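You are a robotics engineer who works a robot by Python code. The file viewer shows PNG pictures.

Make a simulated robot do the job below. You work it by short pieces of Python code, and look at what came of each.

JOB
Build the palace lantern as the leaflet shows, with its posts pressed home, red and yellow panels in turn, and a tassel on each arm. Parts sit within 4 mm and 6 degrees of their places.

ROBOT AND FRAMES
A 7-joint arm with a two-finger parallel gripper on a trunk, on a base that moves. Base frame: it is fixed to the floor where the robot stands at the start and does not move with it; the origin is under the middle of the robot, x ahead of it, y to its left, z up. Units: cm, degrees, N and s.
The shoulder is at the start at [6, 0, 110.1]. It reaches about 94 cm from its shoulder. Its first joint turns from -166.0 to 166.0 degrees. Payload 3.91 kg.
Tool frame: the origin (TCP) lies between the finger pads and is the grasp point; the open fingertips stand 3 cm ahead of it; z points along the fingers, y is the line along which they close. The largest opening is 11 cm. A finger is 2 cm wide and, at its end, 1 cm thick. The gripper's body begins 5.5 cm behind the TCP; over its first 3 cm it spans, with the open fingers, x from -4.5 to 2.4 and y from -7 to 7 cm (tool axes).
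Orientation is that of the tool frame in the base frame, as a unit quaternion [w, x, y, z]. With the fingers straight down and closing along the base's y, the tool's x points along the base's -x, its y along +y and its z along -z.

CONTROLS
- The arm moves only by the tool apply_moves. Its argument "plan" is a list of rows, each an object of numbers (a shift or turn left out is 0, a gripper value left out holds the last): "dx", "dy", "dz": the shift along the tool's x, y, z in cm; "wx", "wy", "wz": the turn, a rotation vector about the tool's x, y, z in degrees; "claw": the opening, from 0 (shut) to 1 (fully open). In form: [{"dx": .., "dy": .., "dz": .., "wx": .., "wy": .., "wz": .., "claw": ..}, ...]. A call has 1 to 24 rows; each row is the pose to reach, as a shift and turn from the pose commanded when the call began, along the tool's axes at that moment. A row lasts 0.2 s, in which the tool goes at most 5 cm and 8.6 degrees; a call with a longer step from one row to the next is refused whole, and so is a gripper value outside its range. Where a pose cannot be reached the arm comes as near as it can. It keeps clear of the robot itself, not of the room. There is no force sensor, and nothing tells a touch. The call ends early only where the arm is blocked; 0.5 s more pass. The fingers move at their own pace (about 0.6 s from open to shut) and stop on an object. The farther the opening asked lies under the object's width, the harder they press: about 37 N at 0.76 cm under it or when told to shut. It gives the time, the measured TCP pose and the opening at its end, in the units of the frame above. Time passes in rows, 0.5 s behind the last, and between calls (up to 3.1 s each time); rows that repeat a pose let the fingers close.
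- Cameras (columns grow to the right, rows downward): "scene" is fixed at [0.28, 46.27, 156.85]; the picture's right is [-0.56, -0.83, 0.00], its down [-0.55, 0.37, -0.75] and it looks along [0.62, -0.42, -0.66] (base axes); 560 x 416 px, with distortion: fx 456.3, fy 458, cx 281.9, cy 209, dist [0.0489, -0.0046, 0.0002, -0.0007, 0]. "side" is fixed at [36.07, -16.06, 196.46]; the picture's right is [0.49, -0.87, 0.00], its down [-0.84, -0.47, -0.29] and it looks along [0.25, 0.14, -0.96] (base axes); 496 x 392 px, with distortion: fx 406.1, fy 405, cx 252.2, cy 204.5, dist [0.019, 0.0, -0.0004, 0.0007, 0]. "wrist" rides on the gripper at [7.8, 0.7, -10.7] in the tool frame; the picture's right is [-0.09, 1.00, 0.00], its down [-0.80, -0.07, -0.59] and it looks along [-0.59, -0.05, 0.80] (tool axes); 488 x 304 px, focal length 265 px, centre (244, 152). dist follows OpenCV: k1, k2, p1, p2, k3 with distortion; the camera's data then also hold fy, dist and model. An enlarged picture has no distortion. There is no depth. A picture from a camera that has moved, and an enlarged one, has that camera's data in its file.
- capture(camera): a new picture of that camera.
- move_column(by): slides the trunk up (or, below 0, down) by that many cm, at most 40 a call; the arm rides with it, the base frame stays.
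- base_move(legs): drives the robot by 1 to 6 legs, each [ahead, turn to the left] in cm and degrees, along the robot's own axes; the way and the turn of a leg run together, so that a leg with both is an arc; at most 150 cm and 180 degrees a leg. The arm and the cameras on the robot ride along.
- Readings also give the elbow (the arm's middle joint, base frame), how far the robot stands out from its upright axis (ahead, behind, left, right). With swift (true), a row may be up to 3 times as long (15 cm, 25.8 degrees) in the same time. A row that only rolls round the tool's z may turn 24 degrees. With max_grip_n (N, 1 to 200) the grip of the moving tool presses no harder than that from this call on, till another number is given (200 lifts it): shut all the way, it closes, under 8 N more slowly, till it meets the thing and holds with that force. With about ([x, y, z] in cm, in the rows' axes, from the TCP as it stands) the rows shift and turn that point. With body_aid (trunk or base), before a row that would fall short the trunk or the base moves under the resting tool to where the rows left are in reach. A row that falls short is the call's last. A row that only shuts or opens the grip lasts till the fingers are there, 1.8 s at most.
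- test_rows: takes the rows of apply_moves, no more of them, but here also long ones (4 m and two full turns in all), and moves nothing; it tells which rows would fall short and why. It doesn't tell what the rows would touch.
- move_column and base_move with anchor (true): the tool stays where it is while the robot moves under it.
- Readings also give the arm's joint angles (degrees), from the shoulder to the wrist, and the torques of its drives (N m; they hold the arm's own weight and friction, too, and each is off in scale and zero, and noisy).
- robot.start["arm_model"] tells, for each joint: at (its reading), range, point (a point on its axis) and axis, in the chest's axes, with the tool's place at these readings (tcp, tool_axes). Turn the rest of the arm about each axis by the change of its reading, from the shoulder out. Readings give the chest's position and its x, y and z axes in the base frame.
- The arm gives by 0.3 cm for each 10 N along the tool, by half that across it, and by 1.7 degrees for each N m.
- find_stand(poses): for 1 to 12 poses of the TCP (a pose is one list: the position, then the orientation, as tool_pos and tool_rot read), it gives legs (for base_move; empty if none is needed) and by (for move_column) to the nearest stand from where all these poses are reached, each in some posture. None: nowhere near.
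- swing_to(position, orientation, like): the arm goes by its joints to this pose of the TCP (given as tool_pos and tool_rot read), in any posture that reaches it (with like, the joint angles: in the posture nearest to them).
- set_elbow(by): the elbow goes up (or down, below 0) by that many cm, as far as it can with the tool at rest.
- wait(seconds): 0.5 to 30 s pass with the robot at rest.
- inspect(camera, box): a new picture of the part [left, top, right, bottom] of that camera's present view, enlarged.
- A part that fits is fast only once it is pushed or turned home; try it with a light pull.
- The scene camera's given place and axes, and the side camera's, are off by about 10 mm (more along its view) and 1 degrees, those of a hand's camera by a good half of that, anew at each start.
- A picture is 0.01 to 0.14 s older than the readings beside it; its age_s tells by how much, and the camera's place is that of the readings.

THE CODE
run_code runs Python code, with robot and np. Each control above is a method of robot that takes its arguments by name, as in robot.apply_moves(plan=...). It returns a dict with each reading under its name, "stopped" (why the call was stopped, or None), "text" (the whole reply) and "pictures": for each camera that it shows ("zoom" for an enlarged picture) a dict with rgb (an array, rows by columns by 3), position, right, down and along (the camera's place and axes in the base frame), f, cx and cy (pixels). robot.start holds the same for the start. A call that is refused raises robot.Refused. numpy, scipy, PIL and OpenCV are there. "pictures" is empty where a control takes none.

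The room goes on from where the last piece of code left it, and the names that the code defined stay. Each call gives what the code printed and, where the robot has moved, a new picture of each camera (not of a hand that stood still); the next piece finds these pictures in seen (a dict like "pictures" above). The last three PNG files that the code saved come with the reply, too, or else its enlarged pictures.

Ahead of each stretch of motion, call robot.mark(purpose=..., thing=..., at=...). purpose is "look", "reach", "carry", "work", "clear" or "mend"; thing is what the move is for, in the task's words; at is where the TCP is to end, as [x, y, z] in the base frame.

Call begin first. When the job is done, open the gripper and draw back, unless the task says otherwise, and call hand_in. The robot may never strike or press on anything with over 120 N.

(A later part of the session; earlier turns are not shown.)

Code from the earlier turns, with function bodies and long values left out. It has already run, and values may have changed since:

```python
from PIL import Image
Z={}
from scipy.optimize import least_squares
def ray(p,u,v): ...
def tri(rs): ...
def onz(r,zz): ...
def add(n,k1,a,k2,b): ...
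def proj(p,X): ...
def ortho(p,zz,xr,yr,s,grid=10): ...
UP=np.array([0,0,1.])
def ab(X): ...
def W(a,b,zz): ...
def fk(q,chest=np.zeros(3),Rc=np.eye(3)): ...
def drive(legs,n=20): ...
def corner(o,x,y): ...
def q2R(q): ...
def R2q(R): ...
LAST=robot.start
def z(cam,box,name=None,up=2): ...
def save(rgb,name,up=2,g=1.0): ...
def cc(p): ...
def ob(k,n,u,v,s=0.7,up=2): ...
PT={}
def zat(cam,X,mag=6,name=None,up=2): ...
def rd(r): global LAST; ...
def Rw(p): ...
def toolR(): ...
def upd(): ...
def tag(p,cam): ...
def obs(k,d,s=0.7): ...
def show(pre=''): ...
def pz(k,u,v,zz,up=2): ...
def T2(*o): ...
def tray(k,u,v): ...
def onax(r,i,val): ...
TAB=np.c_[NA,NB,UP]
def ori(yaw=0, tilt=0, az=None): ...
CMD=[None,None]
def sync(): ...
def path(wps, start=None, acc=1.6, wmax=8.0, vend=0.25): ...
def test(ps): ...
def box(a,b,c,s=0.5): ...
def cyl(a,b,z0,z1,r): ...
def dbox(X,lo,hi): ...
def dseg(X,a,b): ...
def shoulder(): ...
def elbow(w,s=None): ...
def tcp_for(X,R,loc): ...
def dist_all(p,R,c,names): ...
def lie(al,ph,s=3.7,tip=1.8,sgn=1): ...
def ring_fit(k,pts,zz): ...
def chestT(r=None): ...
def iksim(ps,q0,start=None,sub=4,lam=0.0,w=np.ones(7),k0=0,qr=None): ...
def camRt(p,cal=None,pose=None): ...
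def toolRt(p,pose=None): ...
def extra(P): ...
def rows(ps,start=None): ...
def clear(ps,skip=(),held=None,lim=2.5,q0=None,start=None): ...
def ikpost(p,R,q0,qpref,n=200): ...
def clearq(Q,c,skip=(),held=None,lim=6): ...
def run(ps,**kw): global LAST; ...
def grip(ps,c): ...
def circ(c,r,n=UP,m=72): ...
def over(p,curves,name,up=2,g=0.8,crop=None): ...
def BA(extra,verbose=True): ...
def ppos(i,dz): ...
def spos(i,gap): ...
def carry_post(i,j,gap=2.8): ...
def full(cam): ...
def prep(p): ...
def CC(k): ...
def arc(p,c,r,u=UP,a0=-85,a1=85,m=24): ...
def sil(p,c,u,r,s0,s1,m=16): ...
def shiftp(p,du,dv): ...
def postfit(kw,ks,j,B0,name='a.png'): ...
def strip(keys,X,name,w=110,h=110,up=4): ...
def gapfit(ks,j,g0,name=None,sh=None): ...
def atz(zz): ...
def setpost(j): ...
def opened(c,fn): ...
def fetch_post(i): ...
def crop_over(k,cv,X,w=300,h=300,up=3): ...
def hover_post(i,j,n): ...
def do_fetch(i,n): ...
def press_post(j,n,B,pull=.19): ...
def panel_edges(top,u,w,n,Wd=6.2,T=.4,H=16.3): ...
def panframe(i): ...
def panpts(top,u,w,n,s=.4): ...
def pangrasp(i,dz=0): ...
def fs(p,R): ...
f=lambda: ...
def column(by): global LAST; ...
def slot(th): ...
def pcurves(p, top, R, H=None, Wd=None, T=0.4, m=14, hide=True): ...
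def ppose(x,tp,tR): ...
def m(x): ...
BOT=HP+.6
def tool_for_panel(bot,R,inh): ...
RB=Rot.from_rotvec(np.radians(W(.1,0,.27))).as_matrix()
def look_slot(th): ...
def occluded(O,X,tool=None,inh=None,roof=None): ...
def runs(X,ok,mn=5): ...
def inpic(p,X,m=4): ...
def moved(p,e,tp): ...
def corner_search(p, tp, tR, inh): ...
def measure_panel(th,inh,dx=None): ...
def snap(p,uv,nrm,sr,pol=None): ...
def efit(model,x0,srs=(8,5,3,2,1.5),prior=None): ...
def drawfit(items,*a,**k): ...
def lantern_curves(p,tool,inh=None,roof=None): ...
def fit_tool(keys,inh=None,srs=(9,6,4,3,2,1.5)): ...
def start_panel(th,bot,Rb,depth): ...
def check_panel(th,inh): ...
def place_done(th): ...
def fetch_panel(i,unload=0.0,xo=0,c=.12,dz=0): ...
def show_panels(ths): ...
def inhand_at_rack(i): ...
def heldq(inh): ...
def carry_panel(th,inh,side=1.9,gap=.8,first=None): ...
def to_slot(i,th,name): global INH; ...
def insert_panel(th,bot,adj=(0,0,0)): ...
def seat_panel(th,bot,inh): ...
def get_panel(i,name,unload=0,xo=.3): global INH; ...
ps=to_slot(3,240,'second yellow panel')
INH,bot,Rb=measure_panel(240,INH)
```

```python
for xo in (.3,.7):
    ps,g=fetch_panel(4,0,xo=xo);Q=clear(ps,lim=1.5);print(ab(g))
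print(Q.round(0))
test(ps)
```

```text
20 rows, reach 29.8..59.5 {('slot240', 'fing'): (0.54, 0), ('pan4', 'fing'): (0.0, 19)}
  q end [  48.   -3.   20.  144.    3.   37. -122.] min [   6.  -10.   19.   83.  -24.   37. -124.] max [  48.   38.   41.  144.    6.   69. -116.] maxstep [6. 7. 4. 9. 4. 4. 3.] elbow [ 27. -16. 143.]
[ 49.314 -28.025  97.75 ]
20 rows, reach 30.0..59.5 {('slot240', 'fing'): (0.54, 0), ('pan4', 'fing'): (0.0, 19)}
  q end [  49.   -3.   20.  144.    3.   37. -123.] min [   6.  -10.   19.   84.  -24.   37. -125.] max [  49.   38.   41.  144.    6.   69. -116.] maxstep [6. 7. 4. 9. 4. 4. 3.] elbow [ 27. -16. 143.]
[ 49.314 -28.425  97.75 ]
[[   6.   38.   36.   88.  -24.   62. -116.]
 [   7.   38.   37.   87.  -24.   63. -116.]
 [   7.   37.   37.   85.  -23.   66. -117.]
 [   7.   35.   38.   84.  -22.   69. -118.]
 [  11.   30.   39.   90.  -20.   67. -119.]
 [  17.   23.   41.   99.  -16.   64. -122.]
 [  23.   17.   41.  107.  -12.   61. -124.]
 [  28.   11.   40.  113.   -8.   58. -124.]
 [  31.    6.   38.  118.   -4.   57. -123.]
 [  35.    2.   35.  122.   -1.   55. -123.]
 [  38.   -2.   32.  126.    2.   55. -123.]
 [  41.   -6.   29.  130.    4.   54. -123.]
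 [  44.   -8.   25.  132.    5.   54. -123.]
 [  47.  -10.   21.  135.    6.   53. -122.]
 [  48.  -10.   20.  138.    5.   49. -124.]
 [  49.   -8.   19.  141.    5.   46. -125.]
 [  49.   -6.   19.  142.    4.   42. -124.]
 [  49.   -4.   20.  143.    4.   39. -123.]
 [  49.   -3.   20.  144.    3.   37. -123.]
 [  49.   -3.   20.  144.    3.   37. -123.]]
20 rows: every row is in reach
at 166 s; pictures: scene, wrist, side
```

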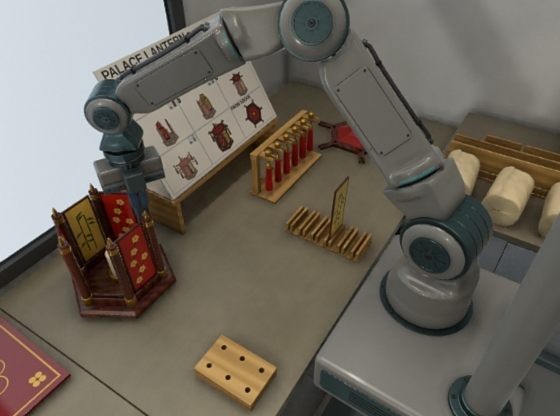

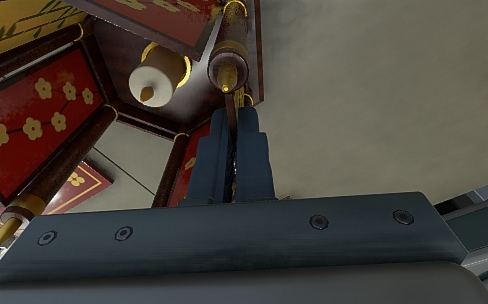

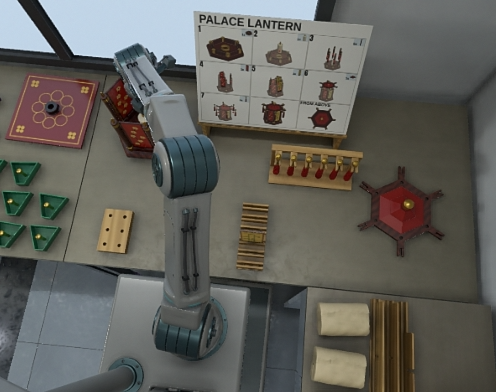

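```python
get_panel(4,'third yellow panel',xo=.5)
show_panels([300,60,180,0,240]);save(Z['wg']['rgb'],'a.png',2,.65)
ps=to_slot(4,120,'third yellow panel')
for p,R,c in ps: print(ab(p).round(1))
print(ab(slot(120)[0]), TAB.T@slot(120)[1])
print(iksim(ps,LAST['joint angles'],None).round(0))
```

```text
20 rows, reach 29.9..59.5 {('slot240', 'fing'): (0.54, 0), ('pan4', 'fing'): (0.0, 19)}
  q end [  49.   -3.   20.  144.    3.   37. -122.] min [   6.  -10.   19.   84.  -24.   37. -124.] max [  49.   38.   41.  144.    6.   69. -116.] maxstep [6. 7. 4. 9. 4. 4. 3.] elbow [ 27. -16. 143.]
t 171.1 tcp [ 49.21 -27.88  97.71] (rd [ 49.11 -28.05  97.72] ) open 0.27 err [-0.11  0.35 -0.04] rot [ 0.09 -0.01  0.02] 
   q [45.8, -3.1, 17.3, 144.5, 3.4, 37.0, -122.3] tq [-1.02, -5.52, -1.33, -5.68, 0.09, 0.11, 0.0] chest z 105.07
[-0.302  0.     0.711  0.     0.246  0.   ]
17 rows, reach 30.2..63.4 {('base', 'held'): (0.88, 16), ('L4', 'held'): (1.05, 16), ('L3', 'held'): (1.19, 16)}
  q end [ -9.  43.  39.  74. -27.  72.  18.] min [ -11.  -16.   17.   73.  -27.   39. -124.] max [ 46.  43.  57. 143.  10.  74.  20.] maxstep [10.  9.  9. 11. 10.  5. 21.] elbow [ 53.  -9. 131.]
[ 49.3 -28.2  98.6]
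[ 49.3 -28.2 100.7]
[ 49.6 -27.2 103.1]
[ 49.9 -23.  104. ]
[ 50.5 -18.6 104.8]
[ 52.7 -14.4 105. ]
[ 55.5 -10.4 105. ]
[ 58.2  -6.3 105. ]
[ 60.9  -2.2 105. ]
[ 63.6   1.9 105. ]
[ 66.3   5.9 105. ]
[ 69.  10. 105.]
[ 71.7  14.1 105. ]
[ 74.4  17.8 104.9]
[ 76.1  17.5 103.9]
[ 77.1  15.8 102.9]
[ 77.4  15.2 102.5]
[78.497 13.732 84.564] [[-0.869 -0.496  0.   ]
 [-0.496  0.869  0.   ]
 [ 0.     0.    -1.   ]]
[[  46.   -4.   17.  143.    3.   39. -123.]
 [  46.   -7.   17.  142.    4.   44. -124.]
 [  45.  -10.   17.  140.    5.   49. -123.]
 [  42.  -14.   22.  141.    8.   51. -117.]
 [  39.  -16.   27.  140.   10.   53. -109.]
 [  39.  -14.   36.  137.   10.   53.  -95.]
 [  39.   -9.   45.  133.    8.   53.  -77.]
 [  38.   -1.   54.  127.    1.   53.  -57.]
 [  31.    8.   57.  121.   -9.   54.  -35.]
 [  22.   16.   54.  114.  -16.   57.  -18.]
 [  12.   23.   51.  105.  -21.   61.   -6.]
 [   4.   29.   47.   97.  -23.   64.    4.]
 [  -4.   35.   44.   86.  -25.   69.   13.]
 [ -11.   41.   41.   75.  -26.   73.   19.]
 [ -11.   43.   40.   73.  -27.   74.   20.]
 [  -9.   43.   40.   74.  -27.   72.   18.]
 [  -9.   43.   39.   74.  -27.   72.   18.]]
at 171 s; pictures: scene, wrist, side, b.png, c.png, a.png
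```

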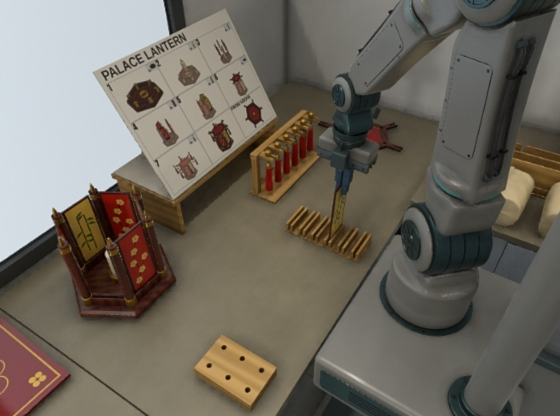

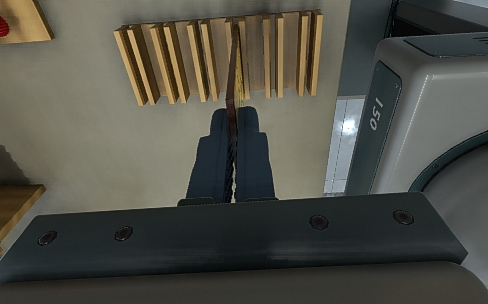

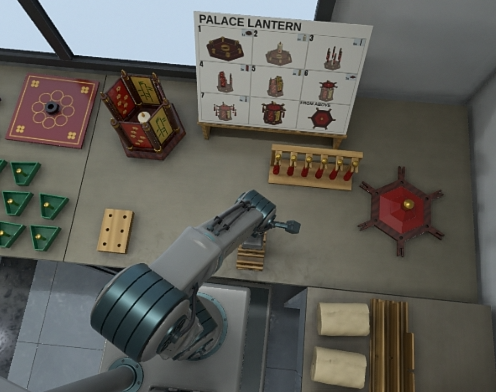

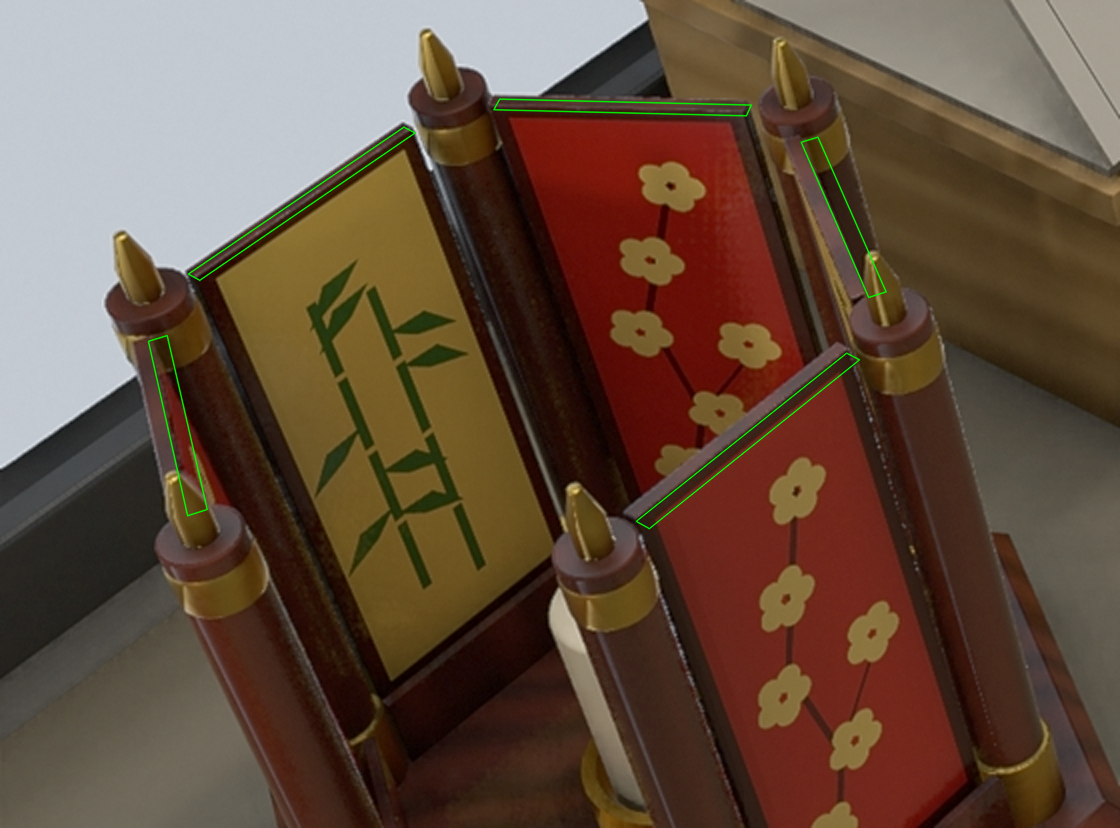

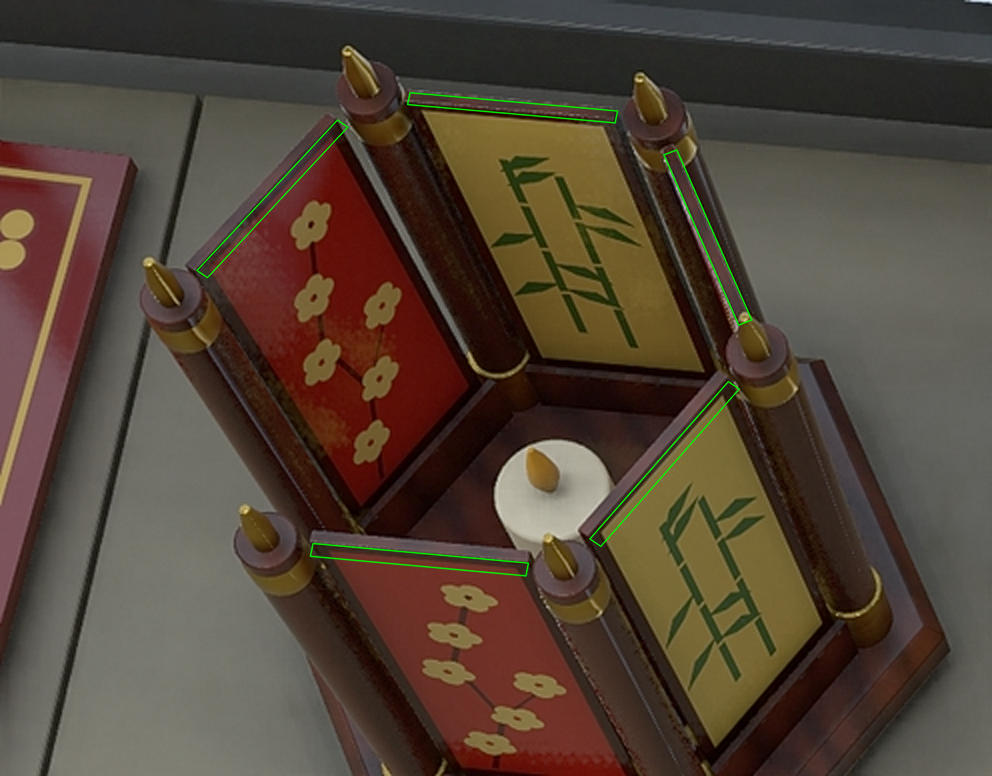

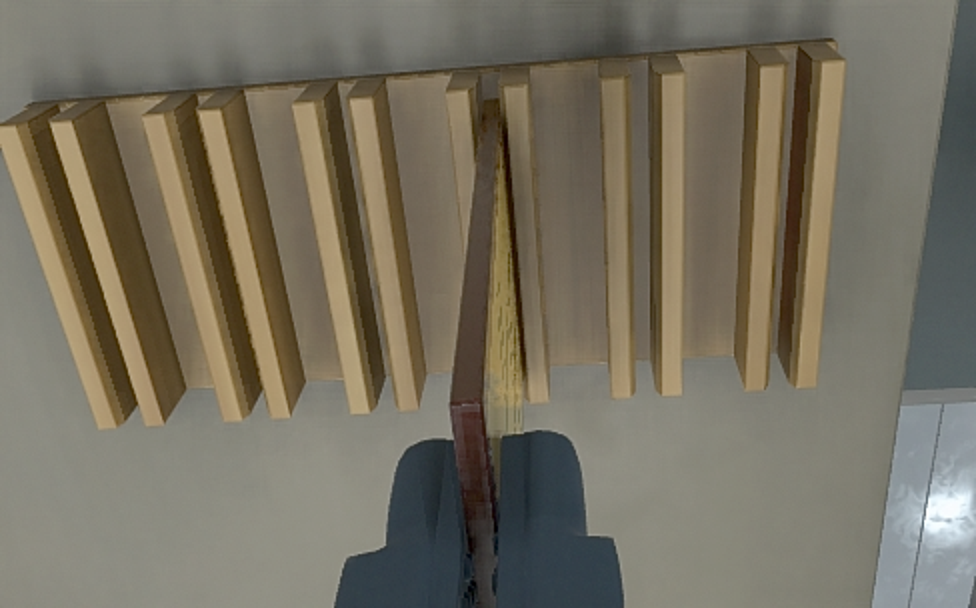

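```python
th=120
c,R0=slot(th);stop,R=tool_for_panel(c+R0[:,1]*1.9+UP*.8,R0,INH);R=RB@R;stop=stop+W(.12,-.03,.05);off=stop-(c+R0[:,1]*1.9);off[2]=0
f=CMD[0]-CMD[1][:,2]*2.8;p=ab(f);out=c+R0[:,1]*6.5+off-R0[:,0]*(-1.0)
wp=[dict(p=f,r=.8,v=2.2),dict(p=W(p[0]+.3,p[1]+.3,103),r=1.5,v=4),dict(p=W(p[0]+2.5,p[1]+10,105),r=3,v=4.5),dict(p=W(66,11,105),R=ori(40),r=6,v=4.9),dict(p=np.r_[out[:2],stop[2]+2.0],R=R,r=4,v=4.6),dict(p=stop,v=2.5)]
ps=path(wp,acc=1.5)
fine=path([dict(w,v=.8) for w in wp],acc=1.5)
Q=clear(ps,skip=('prack',),held=heldq(INH),lim=2.5)
Q=clear(fine[:-6],skip=('prack',),held=heldq(INH),lim=3)
for p,R,c in ps: print(ab(p).round(1))
```

```text
17 rows, reach 30.2..62.9 {('base', 'held'): (0.88, 16), ('L4', 'held'): (1.05, 16), ('L3', 'held'): (1.19, 16), ('L3', 'fing'): (2.3, 16)}
  q end [ -8.  44.  40.  74. -28.  72.  18.] min [ -10.  -14.   17.   74.  -28.   39. -124.] max [ 46.  44.  57. 143.   9.  73.  21.] maxstep [10.  9.  9. 11.  9.  5. 22.] elbow [ 53.  -9. 131.]
74 rows, reach 30.1..62.2 {}
  q end [-11.  41.  41.  76. -27.  72.  21.] min [ -11.  -14.   17.   76.  -27.   39. -124.] max [ 46.  41.  56. 144.   9.  72.  21.] maxstep [2. 1. 1. 2. 2. 2. 4.] elbow [ 51.  -8. 132.]
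[ 49.3 -28.2  98.6]
[ 49.3 -28.2 100.7]
[ 49.7 -27.2 103.1]
[ 50.6 -23.2 104. ]
[ 51.7 -18.9 104.8]
[ 53.5 -14.5 105. ]
[ 55.7 -10.2 105. ]
[ 57.8  -5.8 105. ]
[ 59.9  -1.4 105. ]
[ 62.1   3.  105. ]
[ 64.2   7.3 105. ]
[ 66.9  11.3 104.9]
[ 70.   14.7 104.7]
[ 73.2  17.6 104.5]
[ 75.5  17.3 103.7]
[ 76.9  15.8 102.8]
[ 77.4  15.2 102.5]
at 171 s; pictures: none, as the robot has not moved
```

```python
robot.mark(purpose='carry',thing='third yellow panel',at=(slot(120)[0]+UP*(BOT-2.2)).tolist())
run(ps);look_slot(120);INH,bot,Rb=measure_panel(120,INH)
```

```text
t 175.0 tcp [ 77.47  15.42 102.35] (rd [ 77.43  15.34 102.41] ) open 0.27 err [ 0.06  0.22 -0.12] rot [-0.04 -0.11 -0.22] 
   q [-7.6, 44.4, 42.1, 73.9, -29.5, 72.2, 19.3] tq [-0.98, -22.2, 3.21, -7.48, 0.05, 0.12, 0.07] chest z 105.08
  tool fix [-0.06 -0.09 -0.03] [-0.01  0.    0.02] res 0.29 n 64
  end 0 []
  end 16.35 [(np.float64(-0.09), np.float32(2.91))]
  in hand [ 0.269 -0.021  0.711 -0.209 -2.146  0.129] res 0.27 
  foot in slot frame [-0.298  1.965 -0.709] rot [-0.21 -2.51  0.06]
at 175 s; pictures: scene, wrist, side, c.png, a.png, b.png
```

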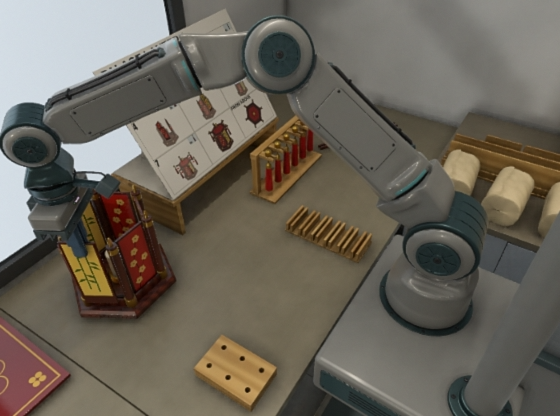

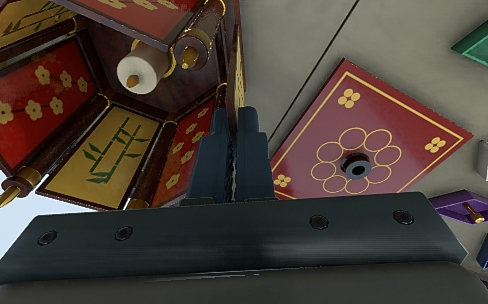

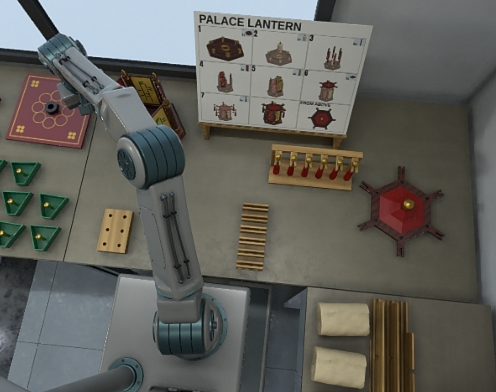

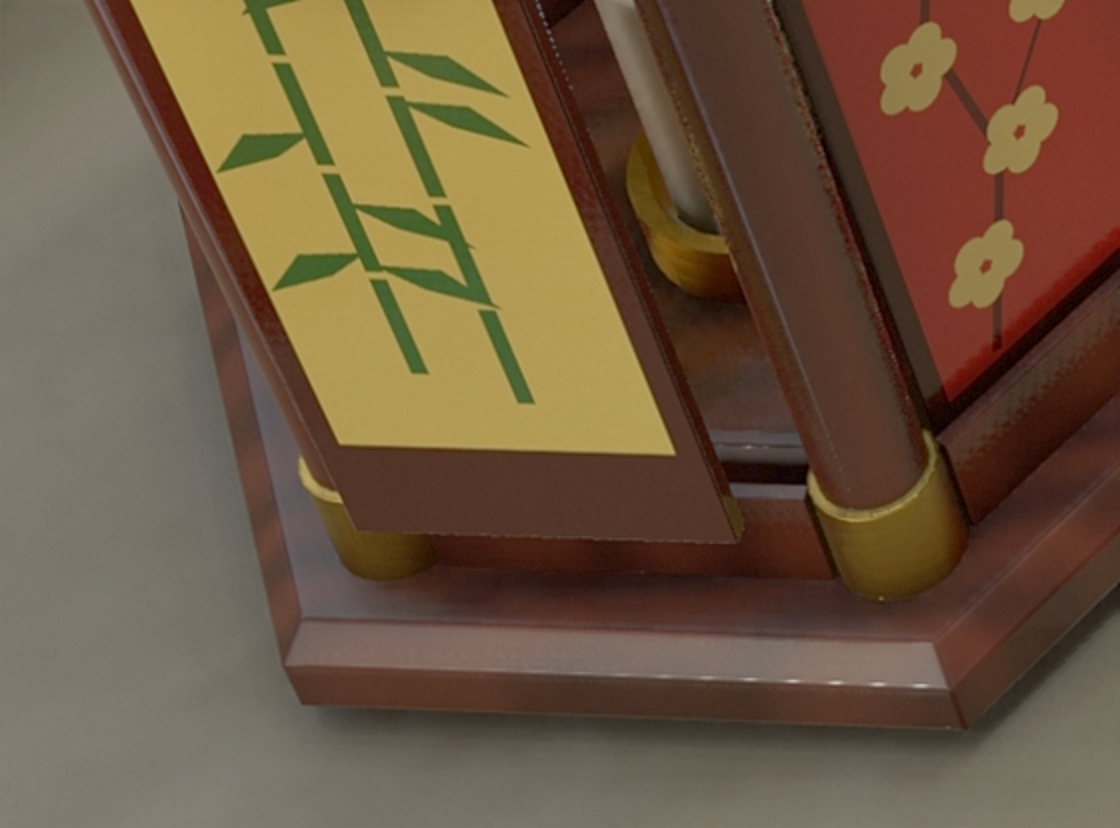

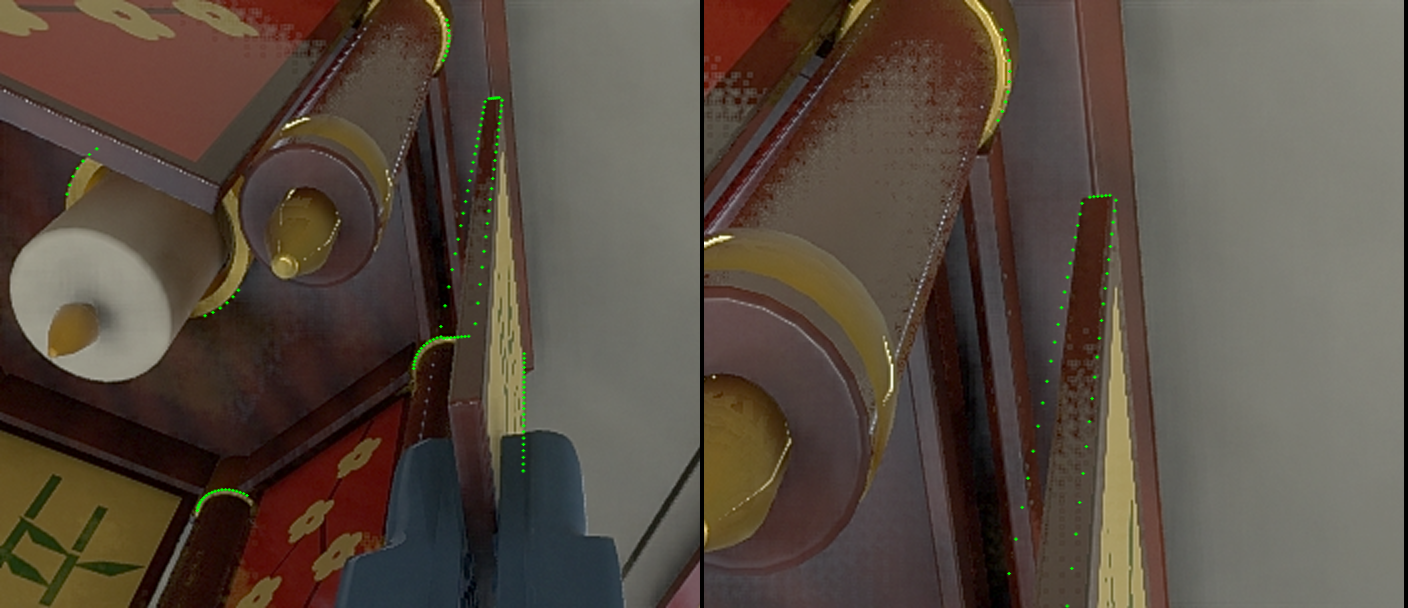

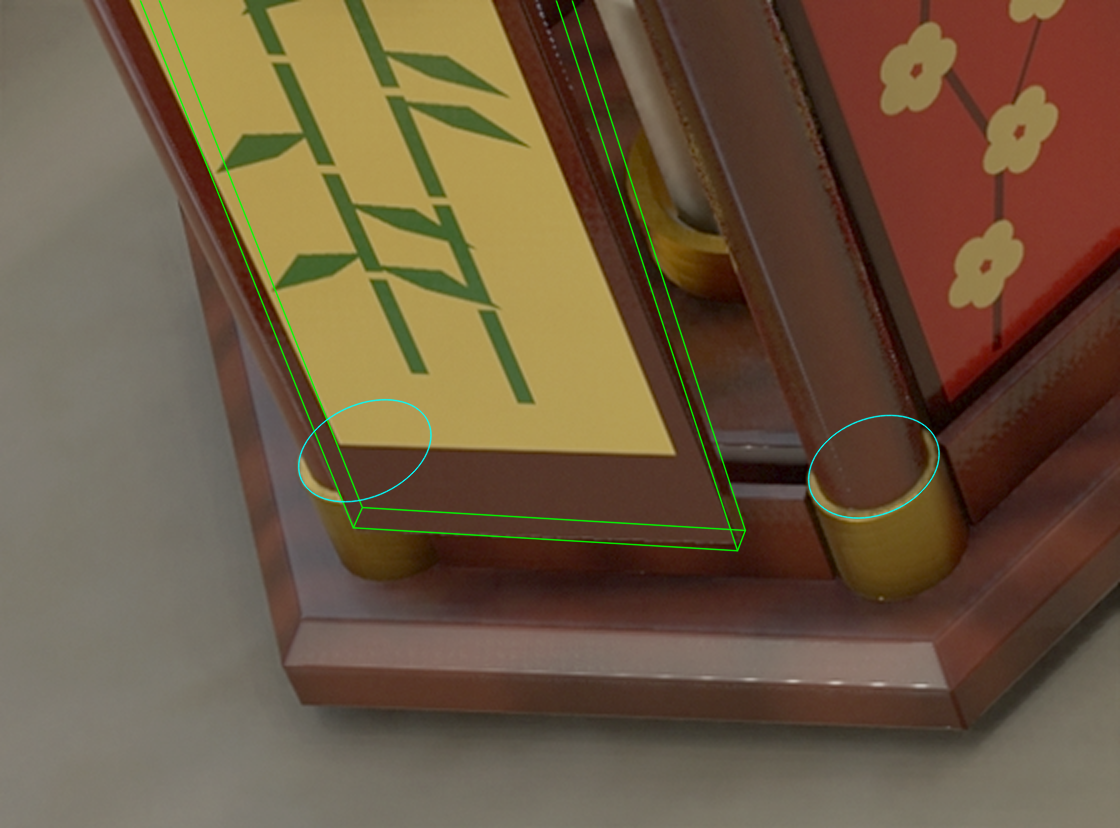

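```python
INH,bot,Rb=measure_panel(120,np.array([-0.302,0,0.711,0,0.246,0]),dx=(-.06,-.09))
```

```text
tool fix [-0.06 -0.09 -0.03] [-0.01  0.    0.02] res 0.29 n 64
  in hand [-0.457 -0.005  0.711 -0.07   0.477  0.14 ] res 0.17 
  foot in slot frame [-0.276  1.943 -0.697] rot [-0.07  0.12  0.07]
at 175 s; pictures: a.png, b.png
```

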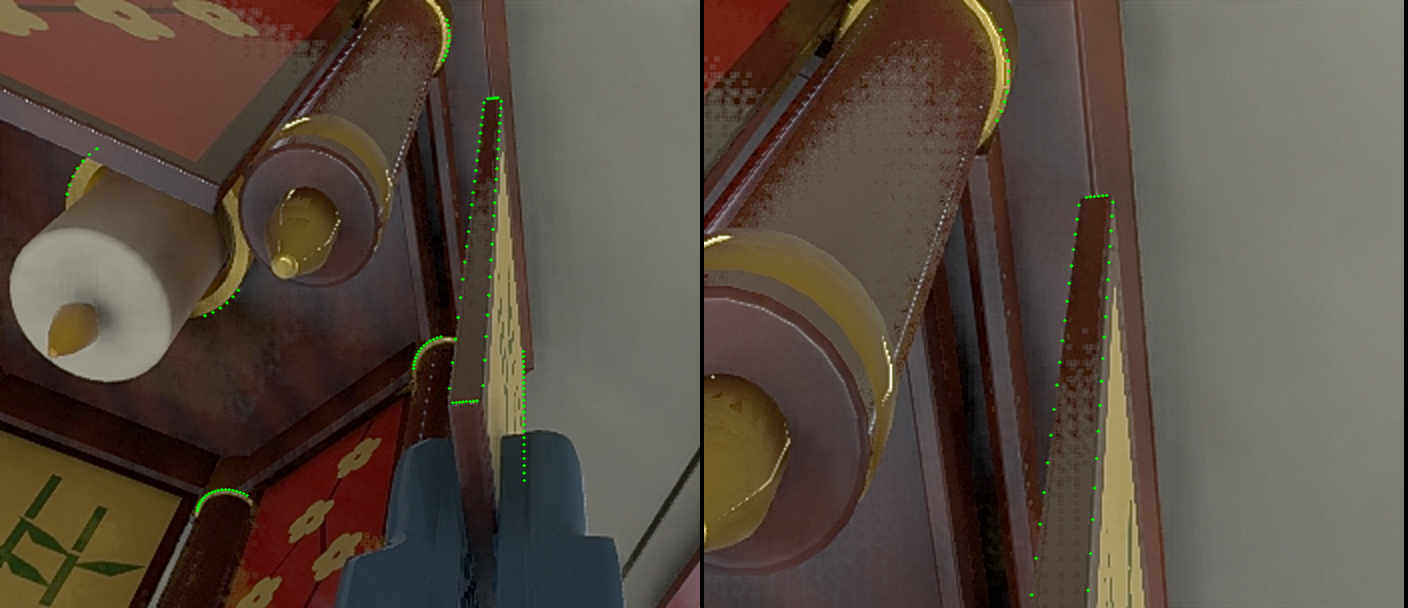

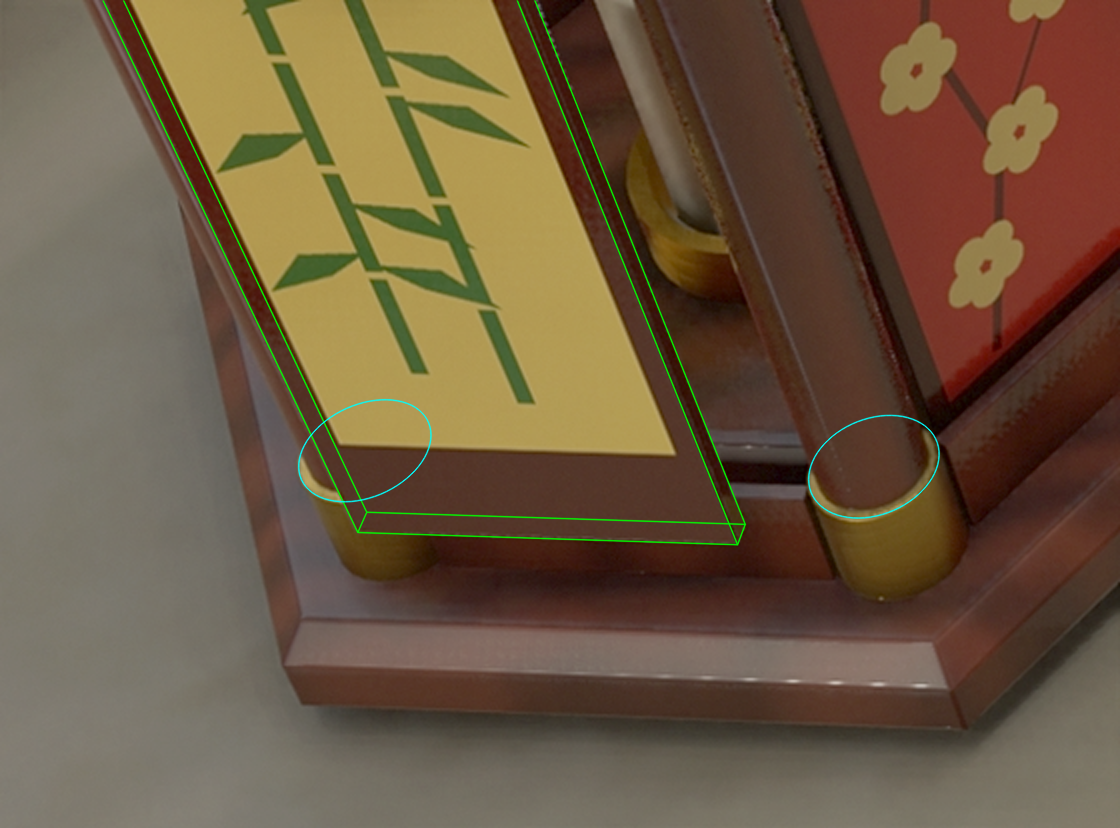

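```python
insert_panel(120,bot,adj=(-.02,0,0))
```

```text
t 176.8 tcp [ 77.96  13.51 101.19] (rd [ 77.81  13.47 101.17] ) open 0.27 err [-0.16  0.14 -0.08] rot [-0.02 -0.37 -0.13] 
   q [-5.3, 43.9, 41.6, 76.6, -29.6, 69.6, 18.0] tq [-0.15, -22.24, 3.44, -6.83, 0.28, 0.46, 0.06] chest z 105.09
  tool fix [-0.04 -0.01  0.02] [-0.   -0.    0.02] res 0.28 n 82
  foot [0.121 0.068 0.403] rot [ 0.04 -0.13 -0.02]
t 177.8 tcp [78.04 13.44 99.42] (rd [77.95 13.45 99.44] ) open 0.27 err [-0.14  0.07 -0.01] rot [-0.02 -0.18 -0.22] 
   q [-5.7, 45.2, 40.8, 77.4, -30.1, 67.9, 18.3] tq [-0.94, -20.22, 2.65, -6.47, 0.14, 0.12, 0.09] chest z 105.09
  tool fix [-0.05  0.02  0.  ] [0.   0.   0.03] res 0.29 n 77
  foot [0.132 0.024 2.196] rot [-0.05  0.03  0.06]
  depth 2.20, J2 load change 2.0
at 178 s; pictures: scene, wrist, side, a.png, b.png
```

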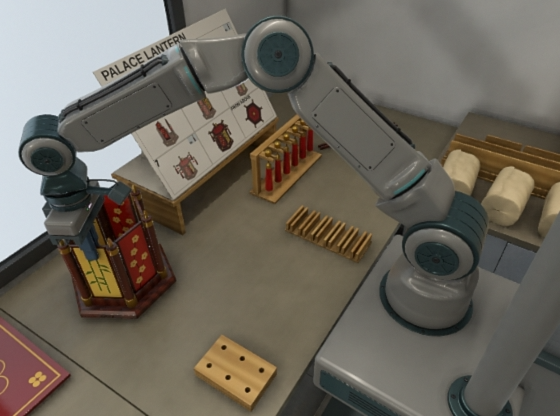

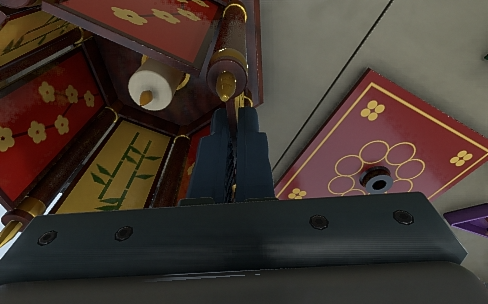

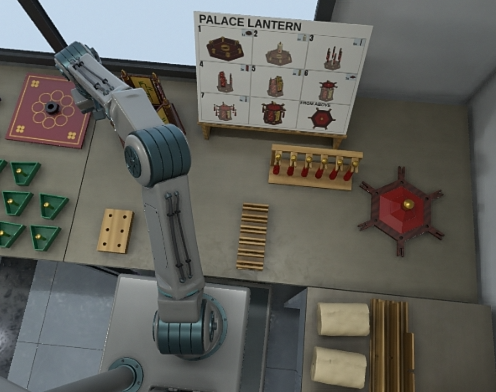

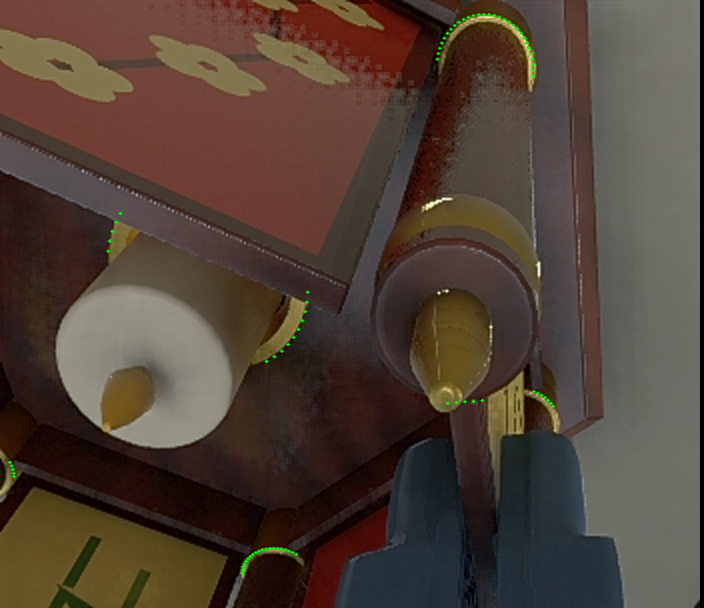

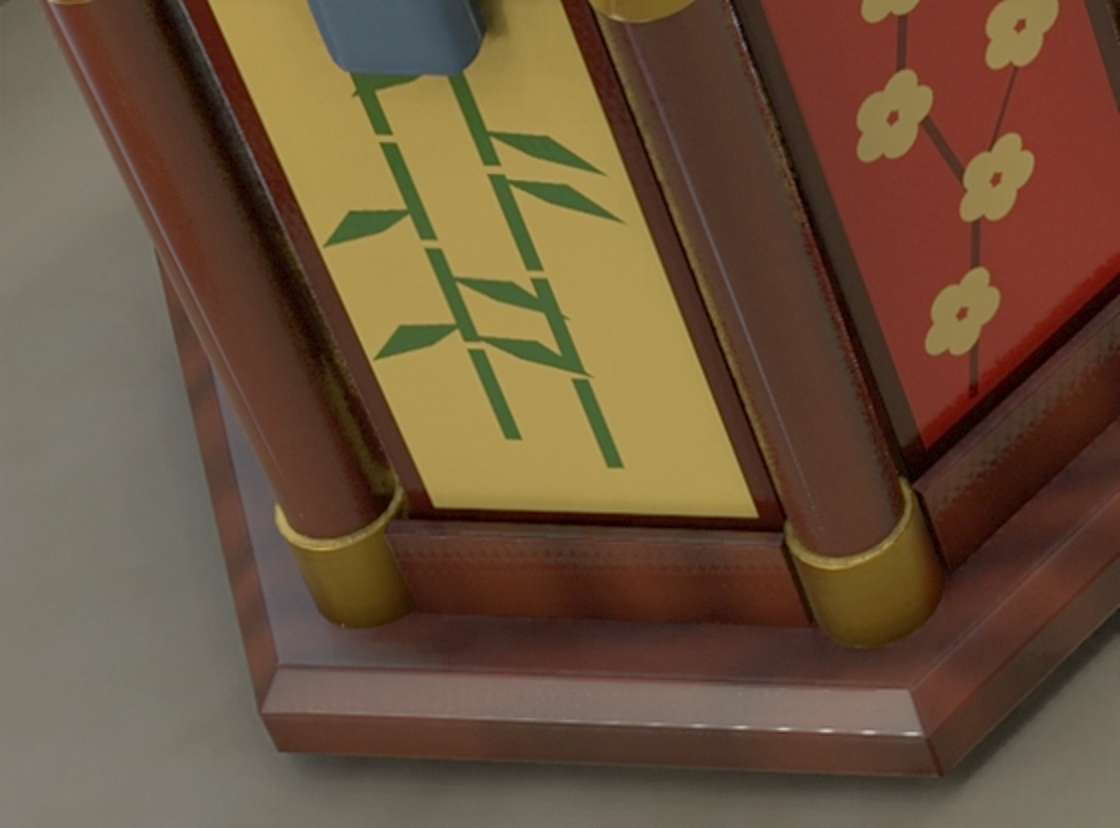

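```python
print([k for k in Z.keys()])
save(Z['scene_knob']['rgb'],'a.png',2,.65);save(Z['side_knob']['rgb'],'b.png',2,.65);save(Z['w1r']['rgb'],'c.png',2,.65)
```

```text
['l1', 'l2', 'sc_base', 'sc_posts', 'sc_pan', 'si_base', 'si_posts', 'si_pan', 'si_roof', 'si_tas', 'sc_roof', 'si_floor', 'sc_body', 'sc_grip', 'si_grip', 'si_candle', 'sc_candle', 'w0', 'w0f', 'x', 'scene_tasL', 'scene_tasR', 'scene_panN', 'scene_panF', 'scene_knob', 'scene_base6', 'side_tasL', 'side_tasR', 'side_panN', 'side_panF', 'side_knob', 'side_base6', 'w1t', 'w1r', 'w1p', 's1g', 'w2c', 's2g', 'w3c', 'w4', 's4', 'd4', 'd4c', 's4c', 'w4s', 'w5', 's5', 'w6', 'w7', 'w8', 's8', 'w9', 's9', 'w10', 's10', 'd10', 'w11', 's11', 'w11a', 'w11b', 'w12', 's12', 'd12', 'w12b', 'w12c', 'wp0g', 'wp0', 'sp0', 'wp0b', 'wp0i', 'sp0i', 'sp0p', 'wp0p', 'sp0q', 'q', 'q1', 'q2', 't0s', 't0d', 'q3', 'wp5', 'sp5', 'q5', 'q5b', 'wp1', 'sp1', 'wp4', 'sp4', 'q4', 'wp2', 'sp2', 'scene_pn2', 'scene_pf2', 'side_pn2', 'side_pf2', 'scene_pall', 'wp3', 'sp3', 'x2', 'wpa', 'Ls', 'Ld', 'wg6', 'sg6', 'wh6', 'sh6', 'wh6z', 'sh6z', 'wa300', 'wb300', 'wc300', 'sa300', 'wi', 'si', 'wg', 'wa60', 'wb60', 'wc60', 'sa60', 'wa180', 'wb180', 'wc180', 'sa180', 'wa0', 'wb0', 'wc0', 'sa0', 'wa240', 'wb240', 'wc240', 'sa240', 'wa120', 'wb120', 'wc120', 'sa120']
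at 178 s; pictures: a.png, b.png, c.png
```

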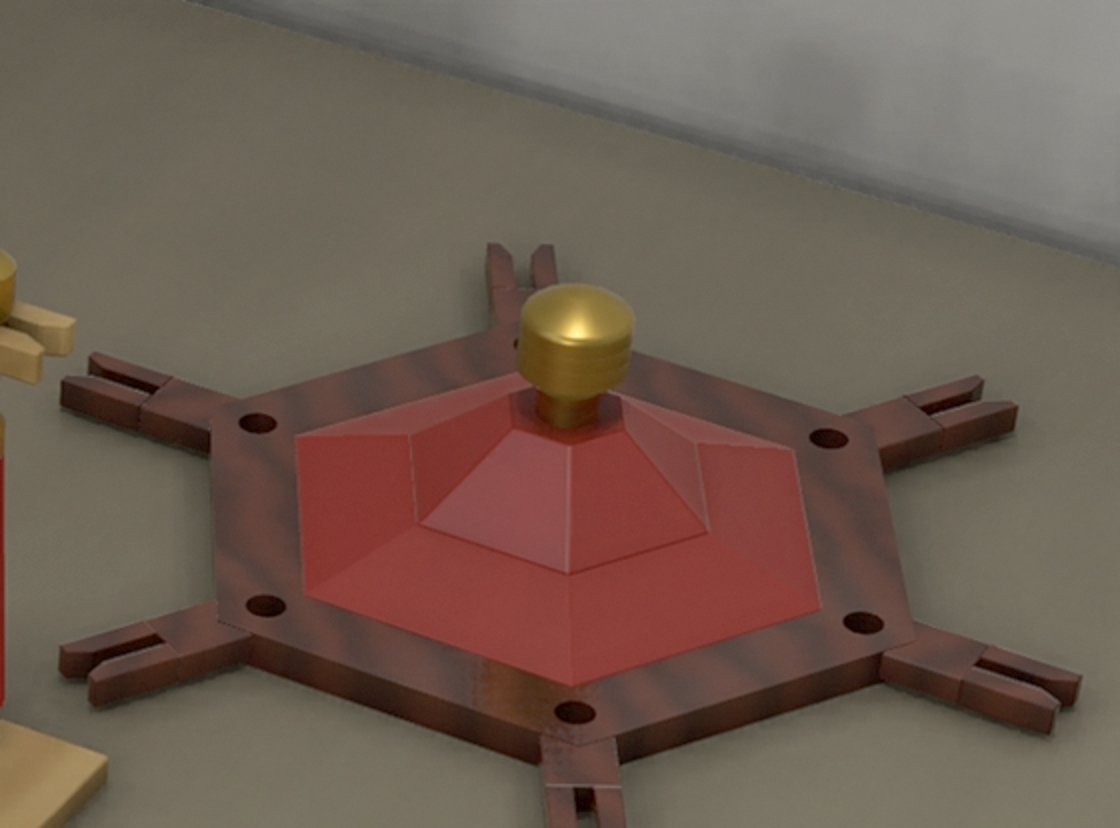

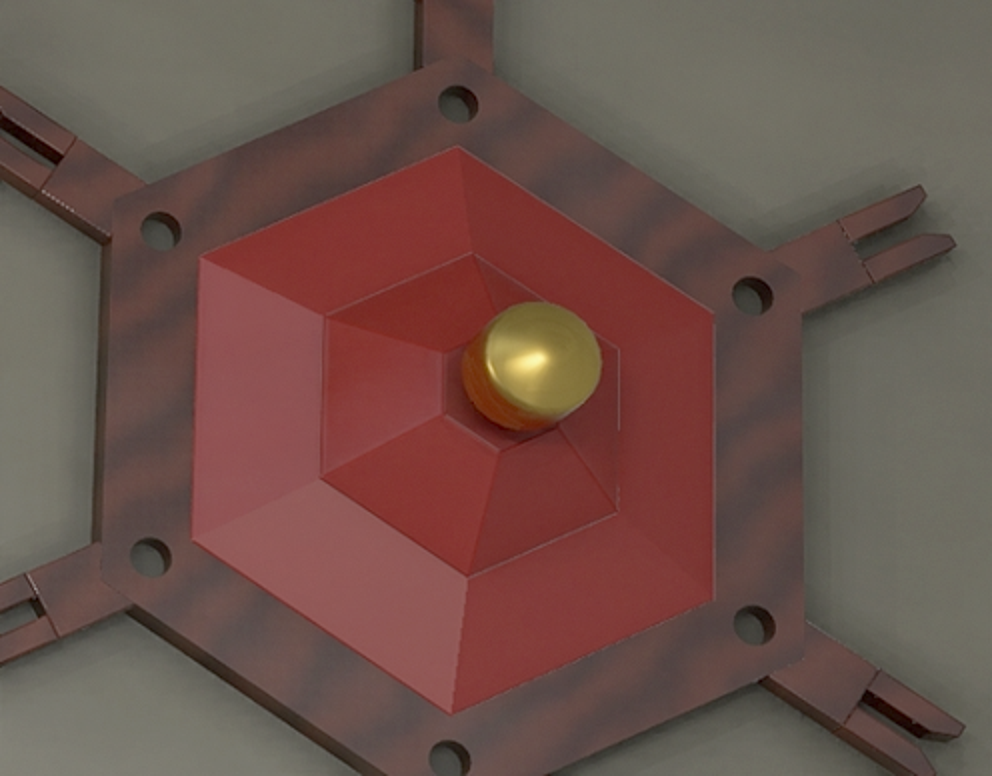

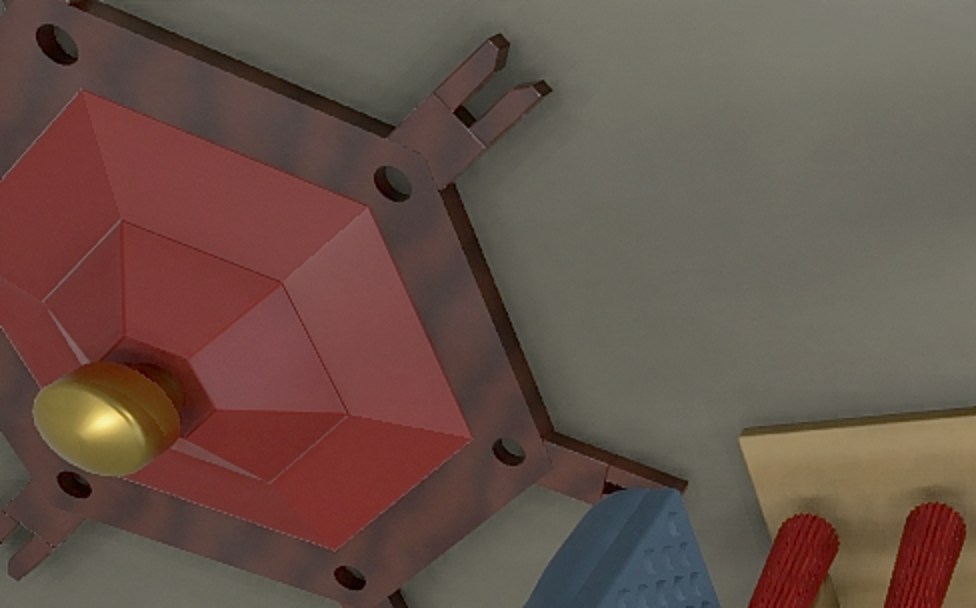

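```python
print({k:ab(v).round(2) for k,v in PT.items() if k[0] in 'RT'})
hs=[PT['R%d'%i] for i in range(6) if 'R%d'%i in PT]
# fit hexagon
idx=[i for i in range(6) if 'R%d'%i in PT]
angs={i:np.degrees(np.arctan2(*(ab(PT['R%d'%i])[:2]-[63.55,-70.35])[::-1])) for i in idx};print(angs)
def hexres(x): return np.concatenate([ab(PT['R%d'%i])[:2]-x[:2]-x[3]*np.array([np.cos(np.radians(x[2]+60*round(angs[i]/60))),np.sin(np.radians(x[2]+60*round(angs[i]/60)))]) for i in idx])
s=least_squares(hexres,[63.5,-70.3,0,8.5]);print(s.x,abs(s.fun).max())
RC=W(s.x[0],s.x[1],np.mean([h[2] for h in hs]));RY=s.x[2];print(ab(RC))
# red top hexagon corners / knob points
print('top hex front',T2(('scene_knob',569,446),('side_knob',446,414)))
print('mid hex front',T2(('scene_knob',569,573),('side_knob',322,478)))
print('low hex front',T2(('scene_knob',571,686),('side_knob',193,540)))
def onaxis(k,u,v):
    o,d=ray(cc(Z[k]),u/2,v/2);t=((RC-o)[:2]@d[:2])/(d[:2]@d[:2]);X=o+t*d;return ab(X).round(2)
print(onaxis('scene_knob',577,322),onaxis('scene_knob',572,360),onaxis('side_knob',543,360),onaxis('side_knob',521,373))
cv=[circ(RC+UP*h,r) for h,r in[(5.6,1.4),(7.0,1.4),(4.2,.75)]]+[(np.array([RC+UP*7.6]),1)]
over('scene_knob',cv,'a.png',4,.65,crop=(940,480,1380,960));over('side_knob',cv,'b.png',4,.65,crop=(840,540,1280,960));over('w1r',cv,'c.png',4,.65,crop=(0,620,480,1020))
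```

```text
{'R0': array([ 71.94, -70.52,  81.03]), 'R1': array([ 59.02, -77.58,  81.03]), 'R2': array([ 54.95, -70.12,  81.03]), 'R3': array([ 59.36, -62.87,  81.03]), 'R4': array([ 67.84, -63.05,  81.03]), 'R5': array([ 67.55, -77.8 ,  81.  ]), 'T0': array([ 71.28, -32.67,  94.61]), 'T1': array([ 71.27, -36.89,  94.61]), 'T2': array([ 71.24, -41.07,  94.61]), 'T3': array([ 71.22, -45.26,  94.61]), 'T4': array([ 71.17, -49.45,  94.6 ]), 'T5': array([ 71.17, -53.63,  94.61])}
{0: np.float64(-1.1731536029921905), 1: np.float64(-122.06581361225433), 2: np.float64(178.47161052021724), 3: np.float64(119.23327672605498), 4: np.float64(59.551116866363515), 5: np.float64(-61.79206997798298)}
[ 63.443 -70.324  -1.296   8.503] 0.02100771700064108
[ 63.443 -70.324  81.028]
top hex front (array([ 62.732, -69.051,  84.094]), array([0.021, 0.021]))
mid hex front (array([ 61.426, -66.709,  82.137]), array([0.006, 0.006]))
low hex front (array([ 59.922, -63.932,  80.941]), array([0.022, 0.022]))
[ 63.44 -70.33  86.74] [ 63.45 -70.32  85.67] [ 63.38 -70.38  86.83] [ 63.43 -70.33  85.55]
at 178 s; pictures: a.png, b.png, c.png
```

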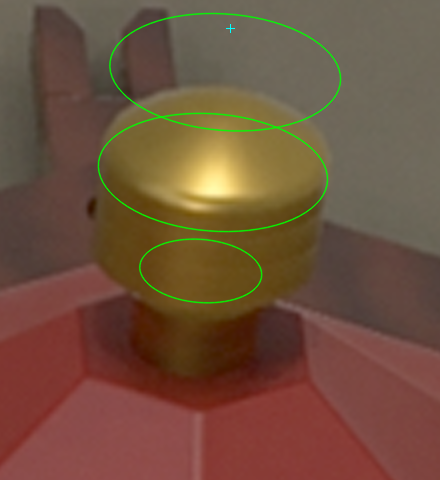

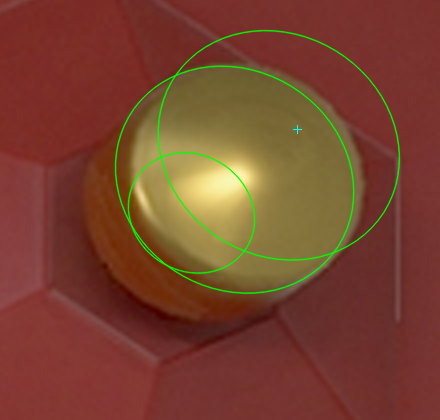

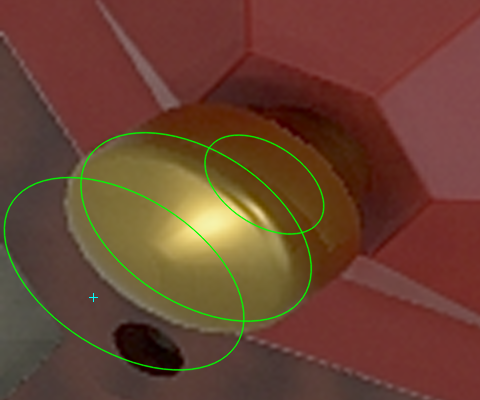

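```python
cv=[circ(RC+UP*h,r) for h,r in[(4.55,1.4),(5.85,1.4),(3.06,.75)]]+[(np.array([RC+UP*6.3]),1)]
ims=[over('scene_knob',cv,None,4,.65,crop=(940,480,1380,900)),over('side_knob',cv,None,4,.65,crop=(840,540,1280,960)),over('w1r',cv,None,4,.65,crop=(0,620,480,1040))]
Image.fromarray(np.hstack(ims)).save('a.png')
def rf(k,u,v,h=0,ang=None):
    X=W(*pz(k,u,v,RC[2]+h))-RC;x=ab(X);an=np.degrees(np.arctan2(x[1],x[0]));a=np.radians(RY+60*round((an-RY)/60));return np.round([x[0]*np.cos(a)+x[1]*np.sin(a),-x[0]*np.sin(a)+x[1]*np.cos(a)],2)
for u,v in[(838,221),(873,283),(850,243),(862,261),(918,185),(925,198),(948,233),(956,246),(771,252),(803,314),(910,215),(925,234)]: print((u,v),rf('side_knob',u,v,-.05))
print(T2(('scene_knob',966,679),('side_knob',58,637)),T2(('scene_knob',977,665),('side_knob',34,597)))
print(T2(('scene_knob',547,787),('side_knob',27,573)),T2(('scene_knob',620,787),('side_knob',58,637)))
Z['l6']=z('side',[255,88,345,140],'b.png');Z['l7']=z('side',[205,95,285,135],'c.png')
```

```text
(838, 221) [11.48  0.84]
(873, 283) [11.45 -0.92]
(850, 243) [11.46  0.22]
(862, 261) [11.49 -0.31]
(918, 185) [13.81  0.87]
(925, 198) [13.8   0.51]
(948, 233) [13.85 -0.52]
(956, 246) [13.85 -0.9 ]
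(771, 252) [9.52 0.8 ]
(803, 314) [ 9.43 -0.93]
(910, 215) [13.22  0.27]
(925, 234) [13.3  -0.32]
(array([ 51.973, -58.865,  88.45 ]), array([3.099, 3.099])) (array([ 52.027, -58.002,  89.599]), array([3.6, 3.6]))
(array([ 58.694, -59.911,  80.845]), array([0.01, 0.01])) (array([ 57.135, -60.653,  80.969]), array([0.009, 0.009]))
at 178 s; pictures: a.png, b.png, c.png
```

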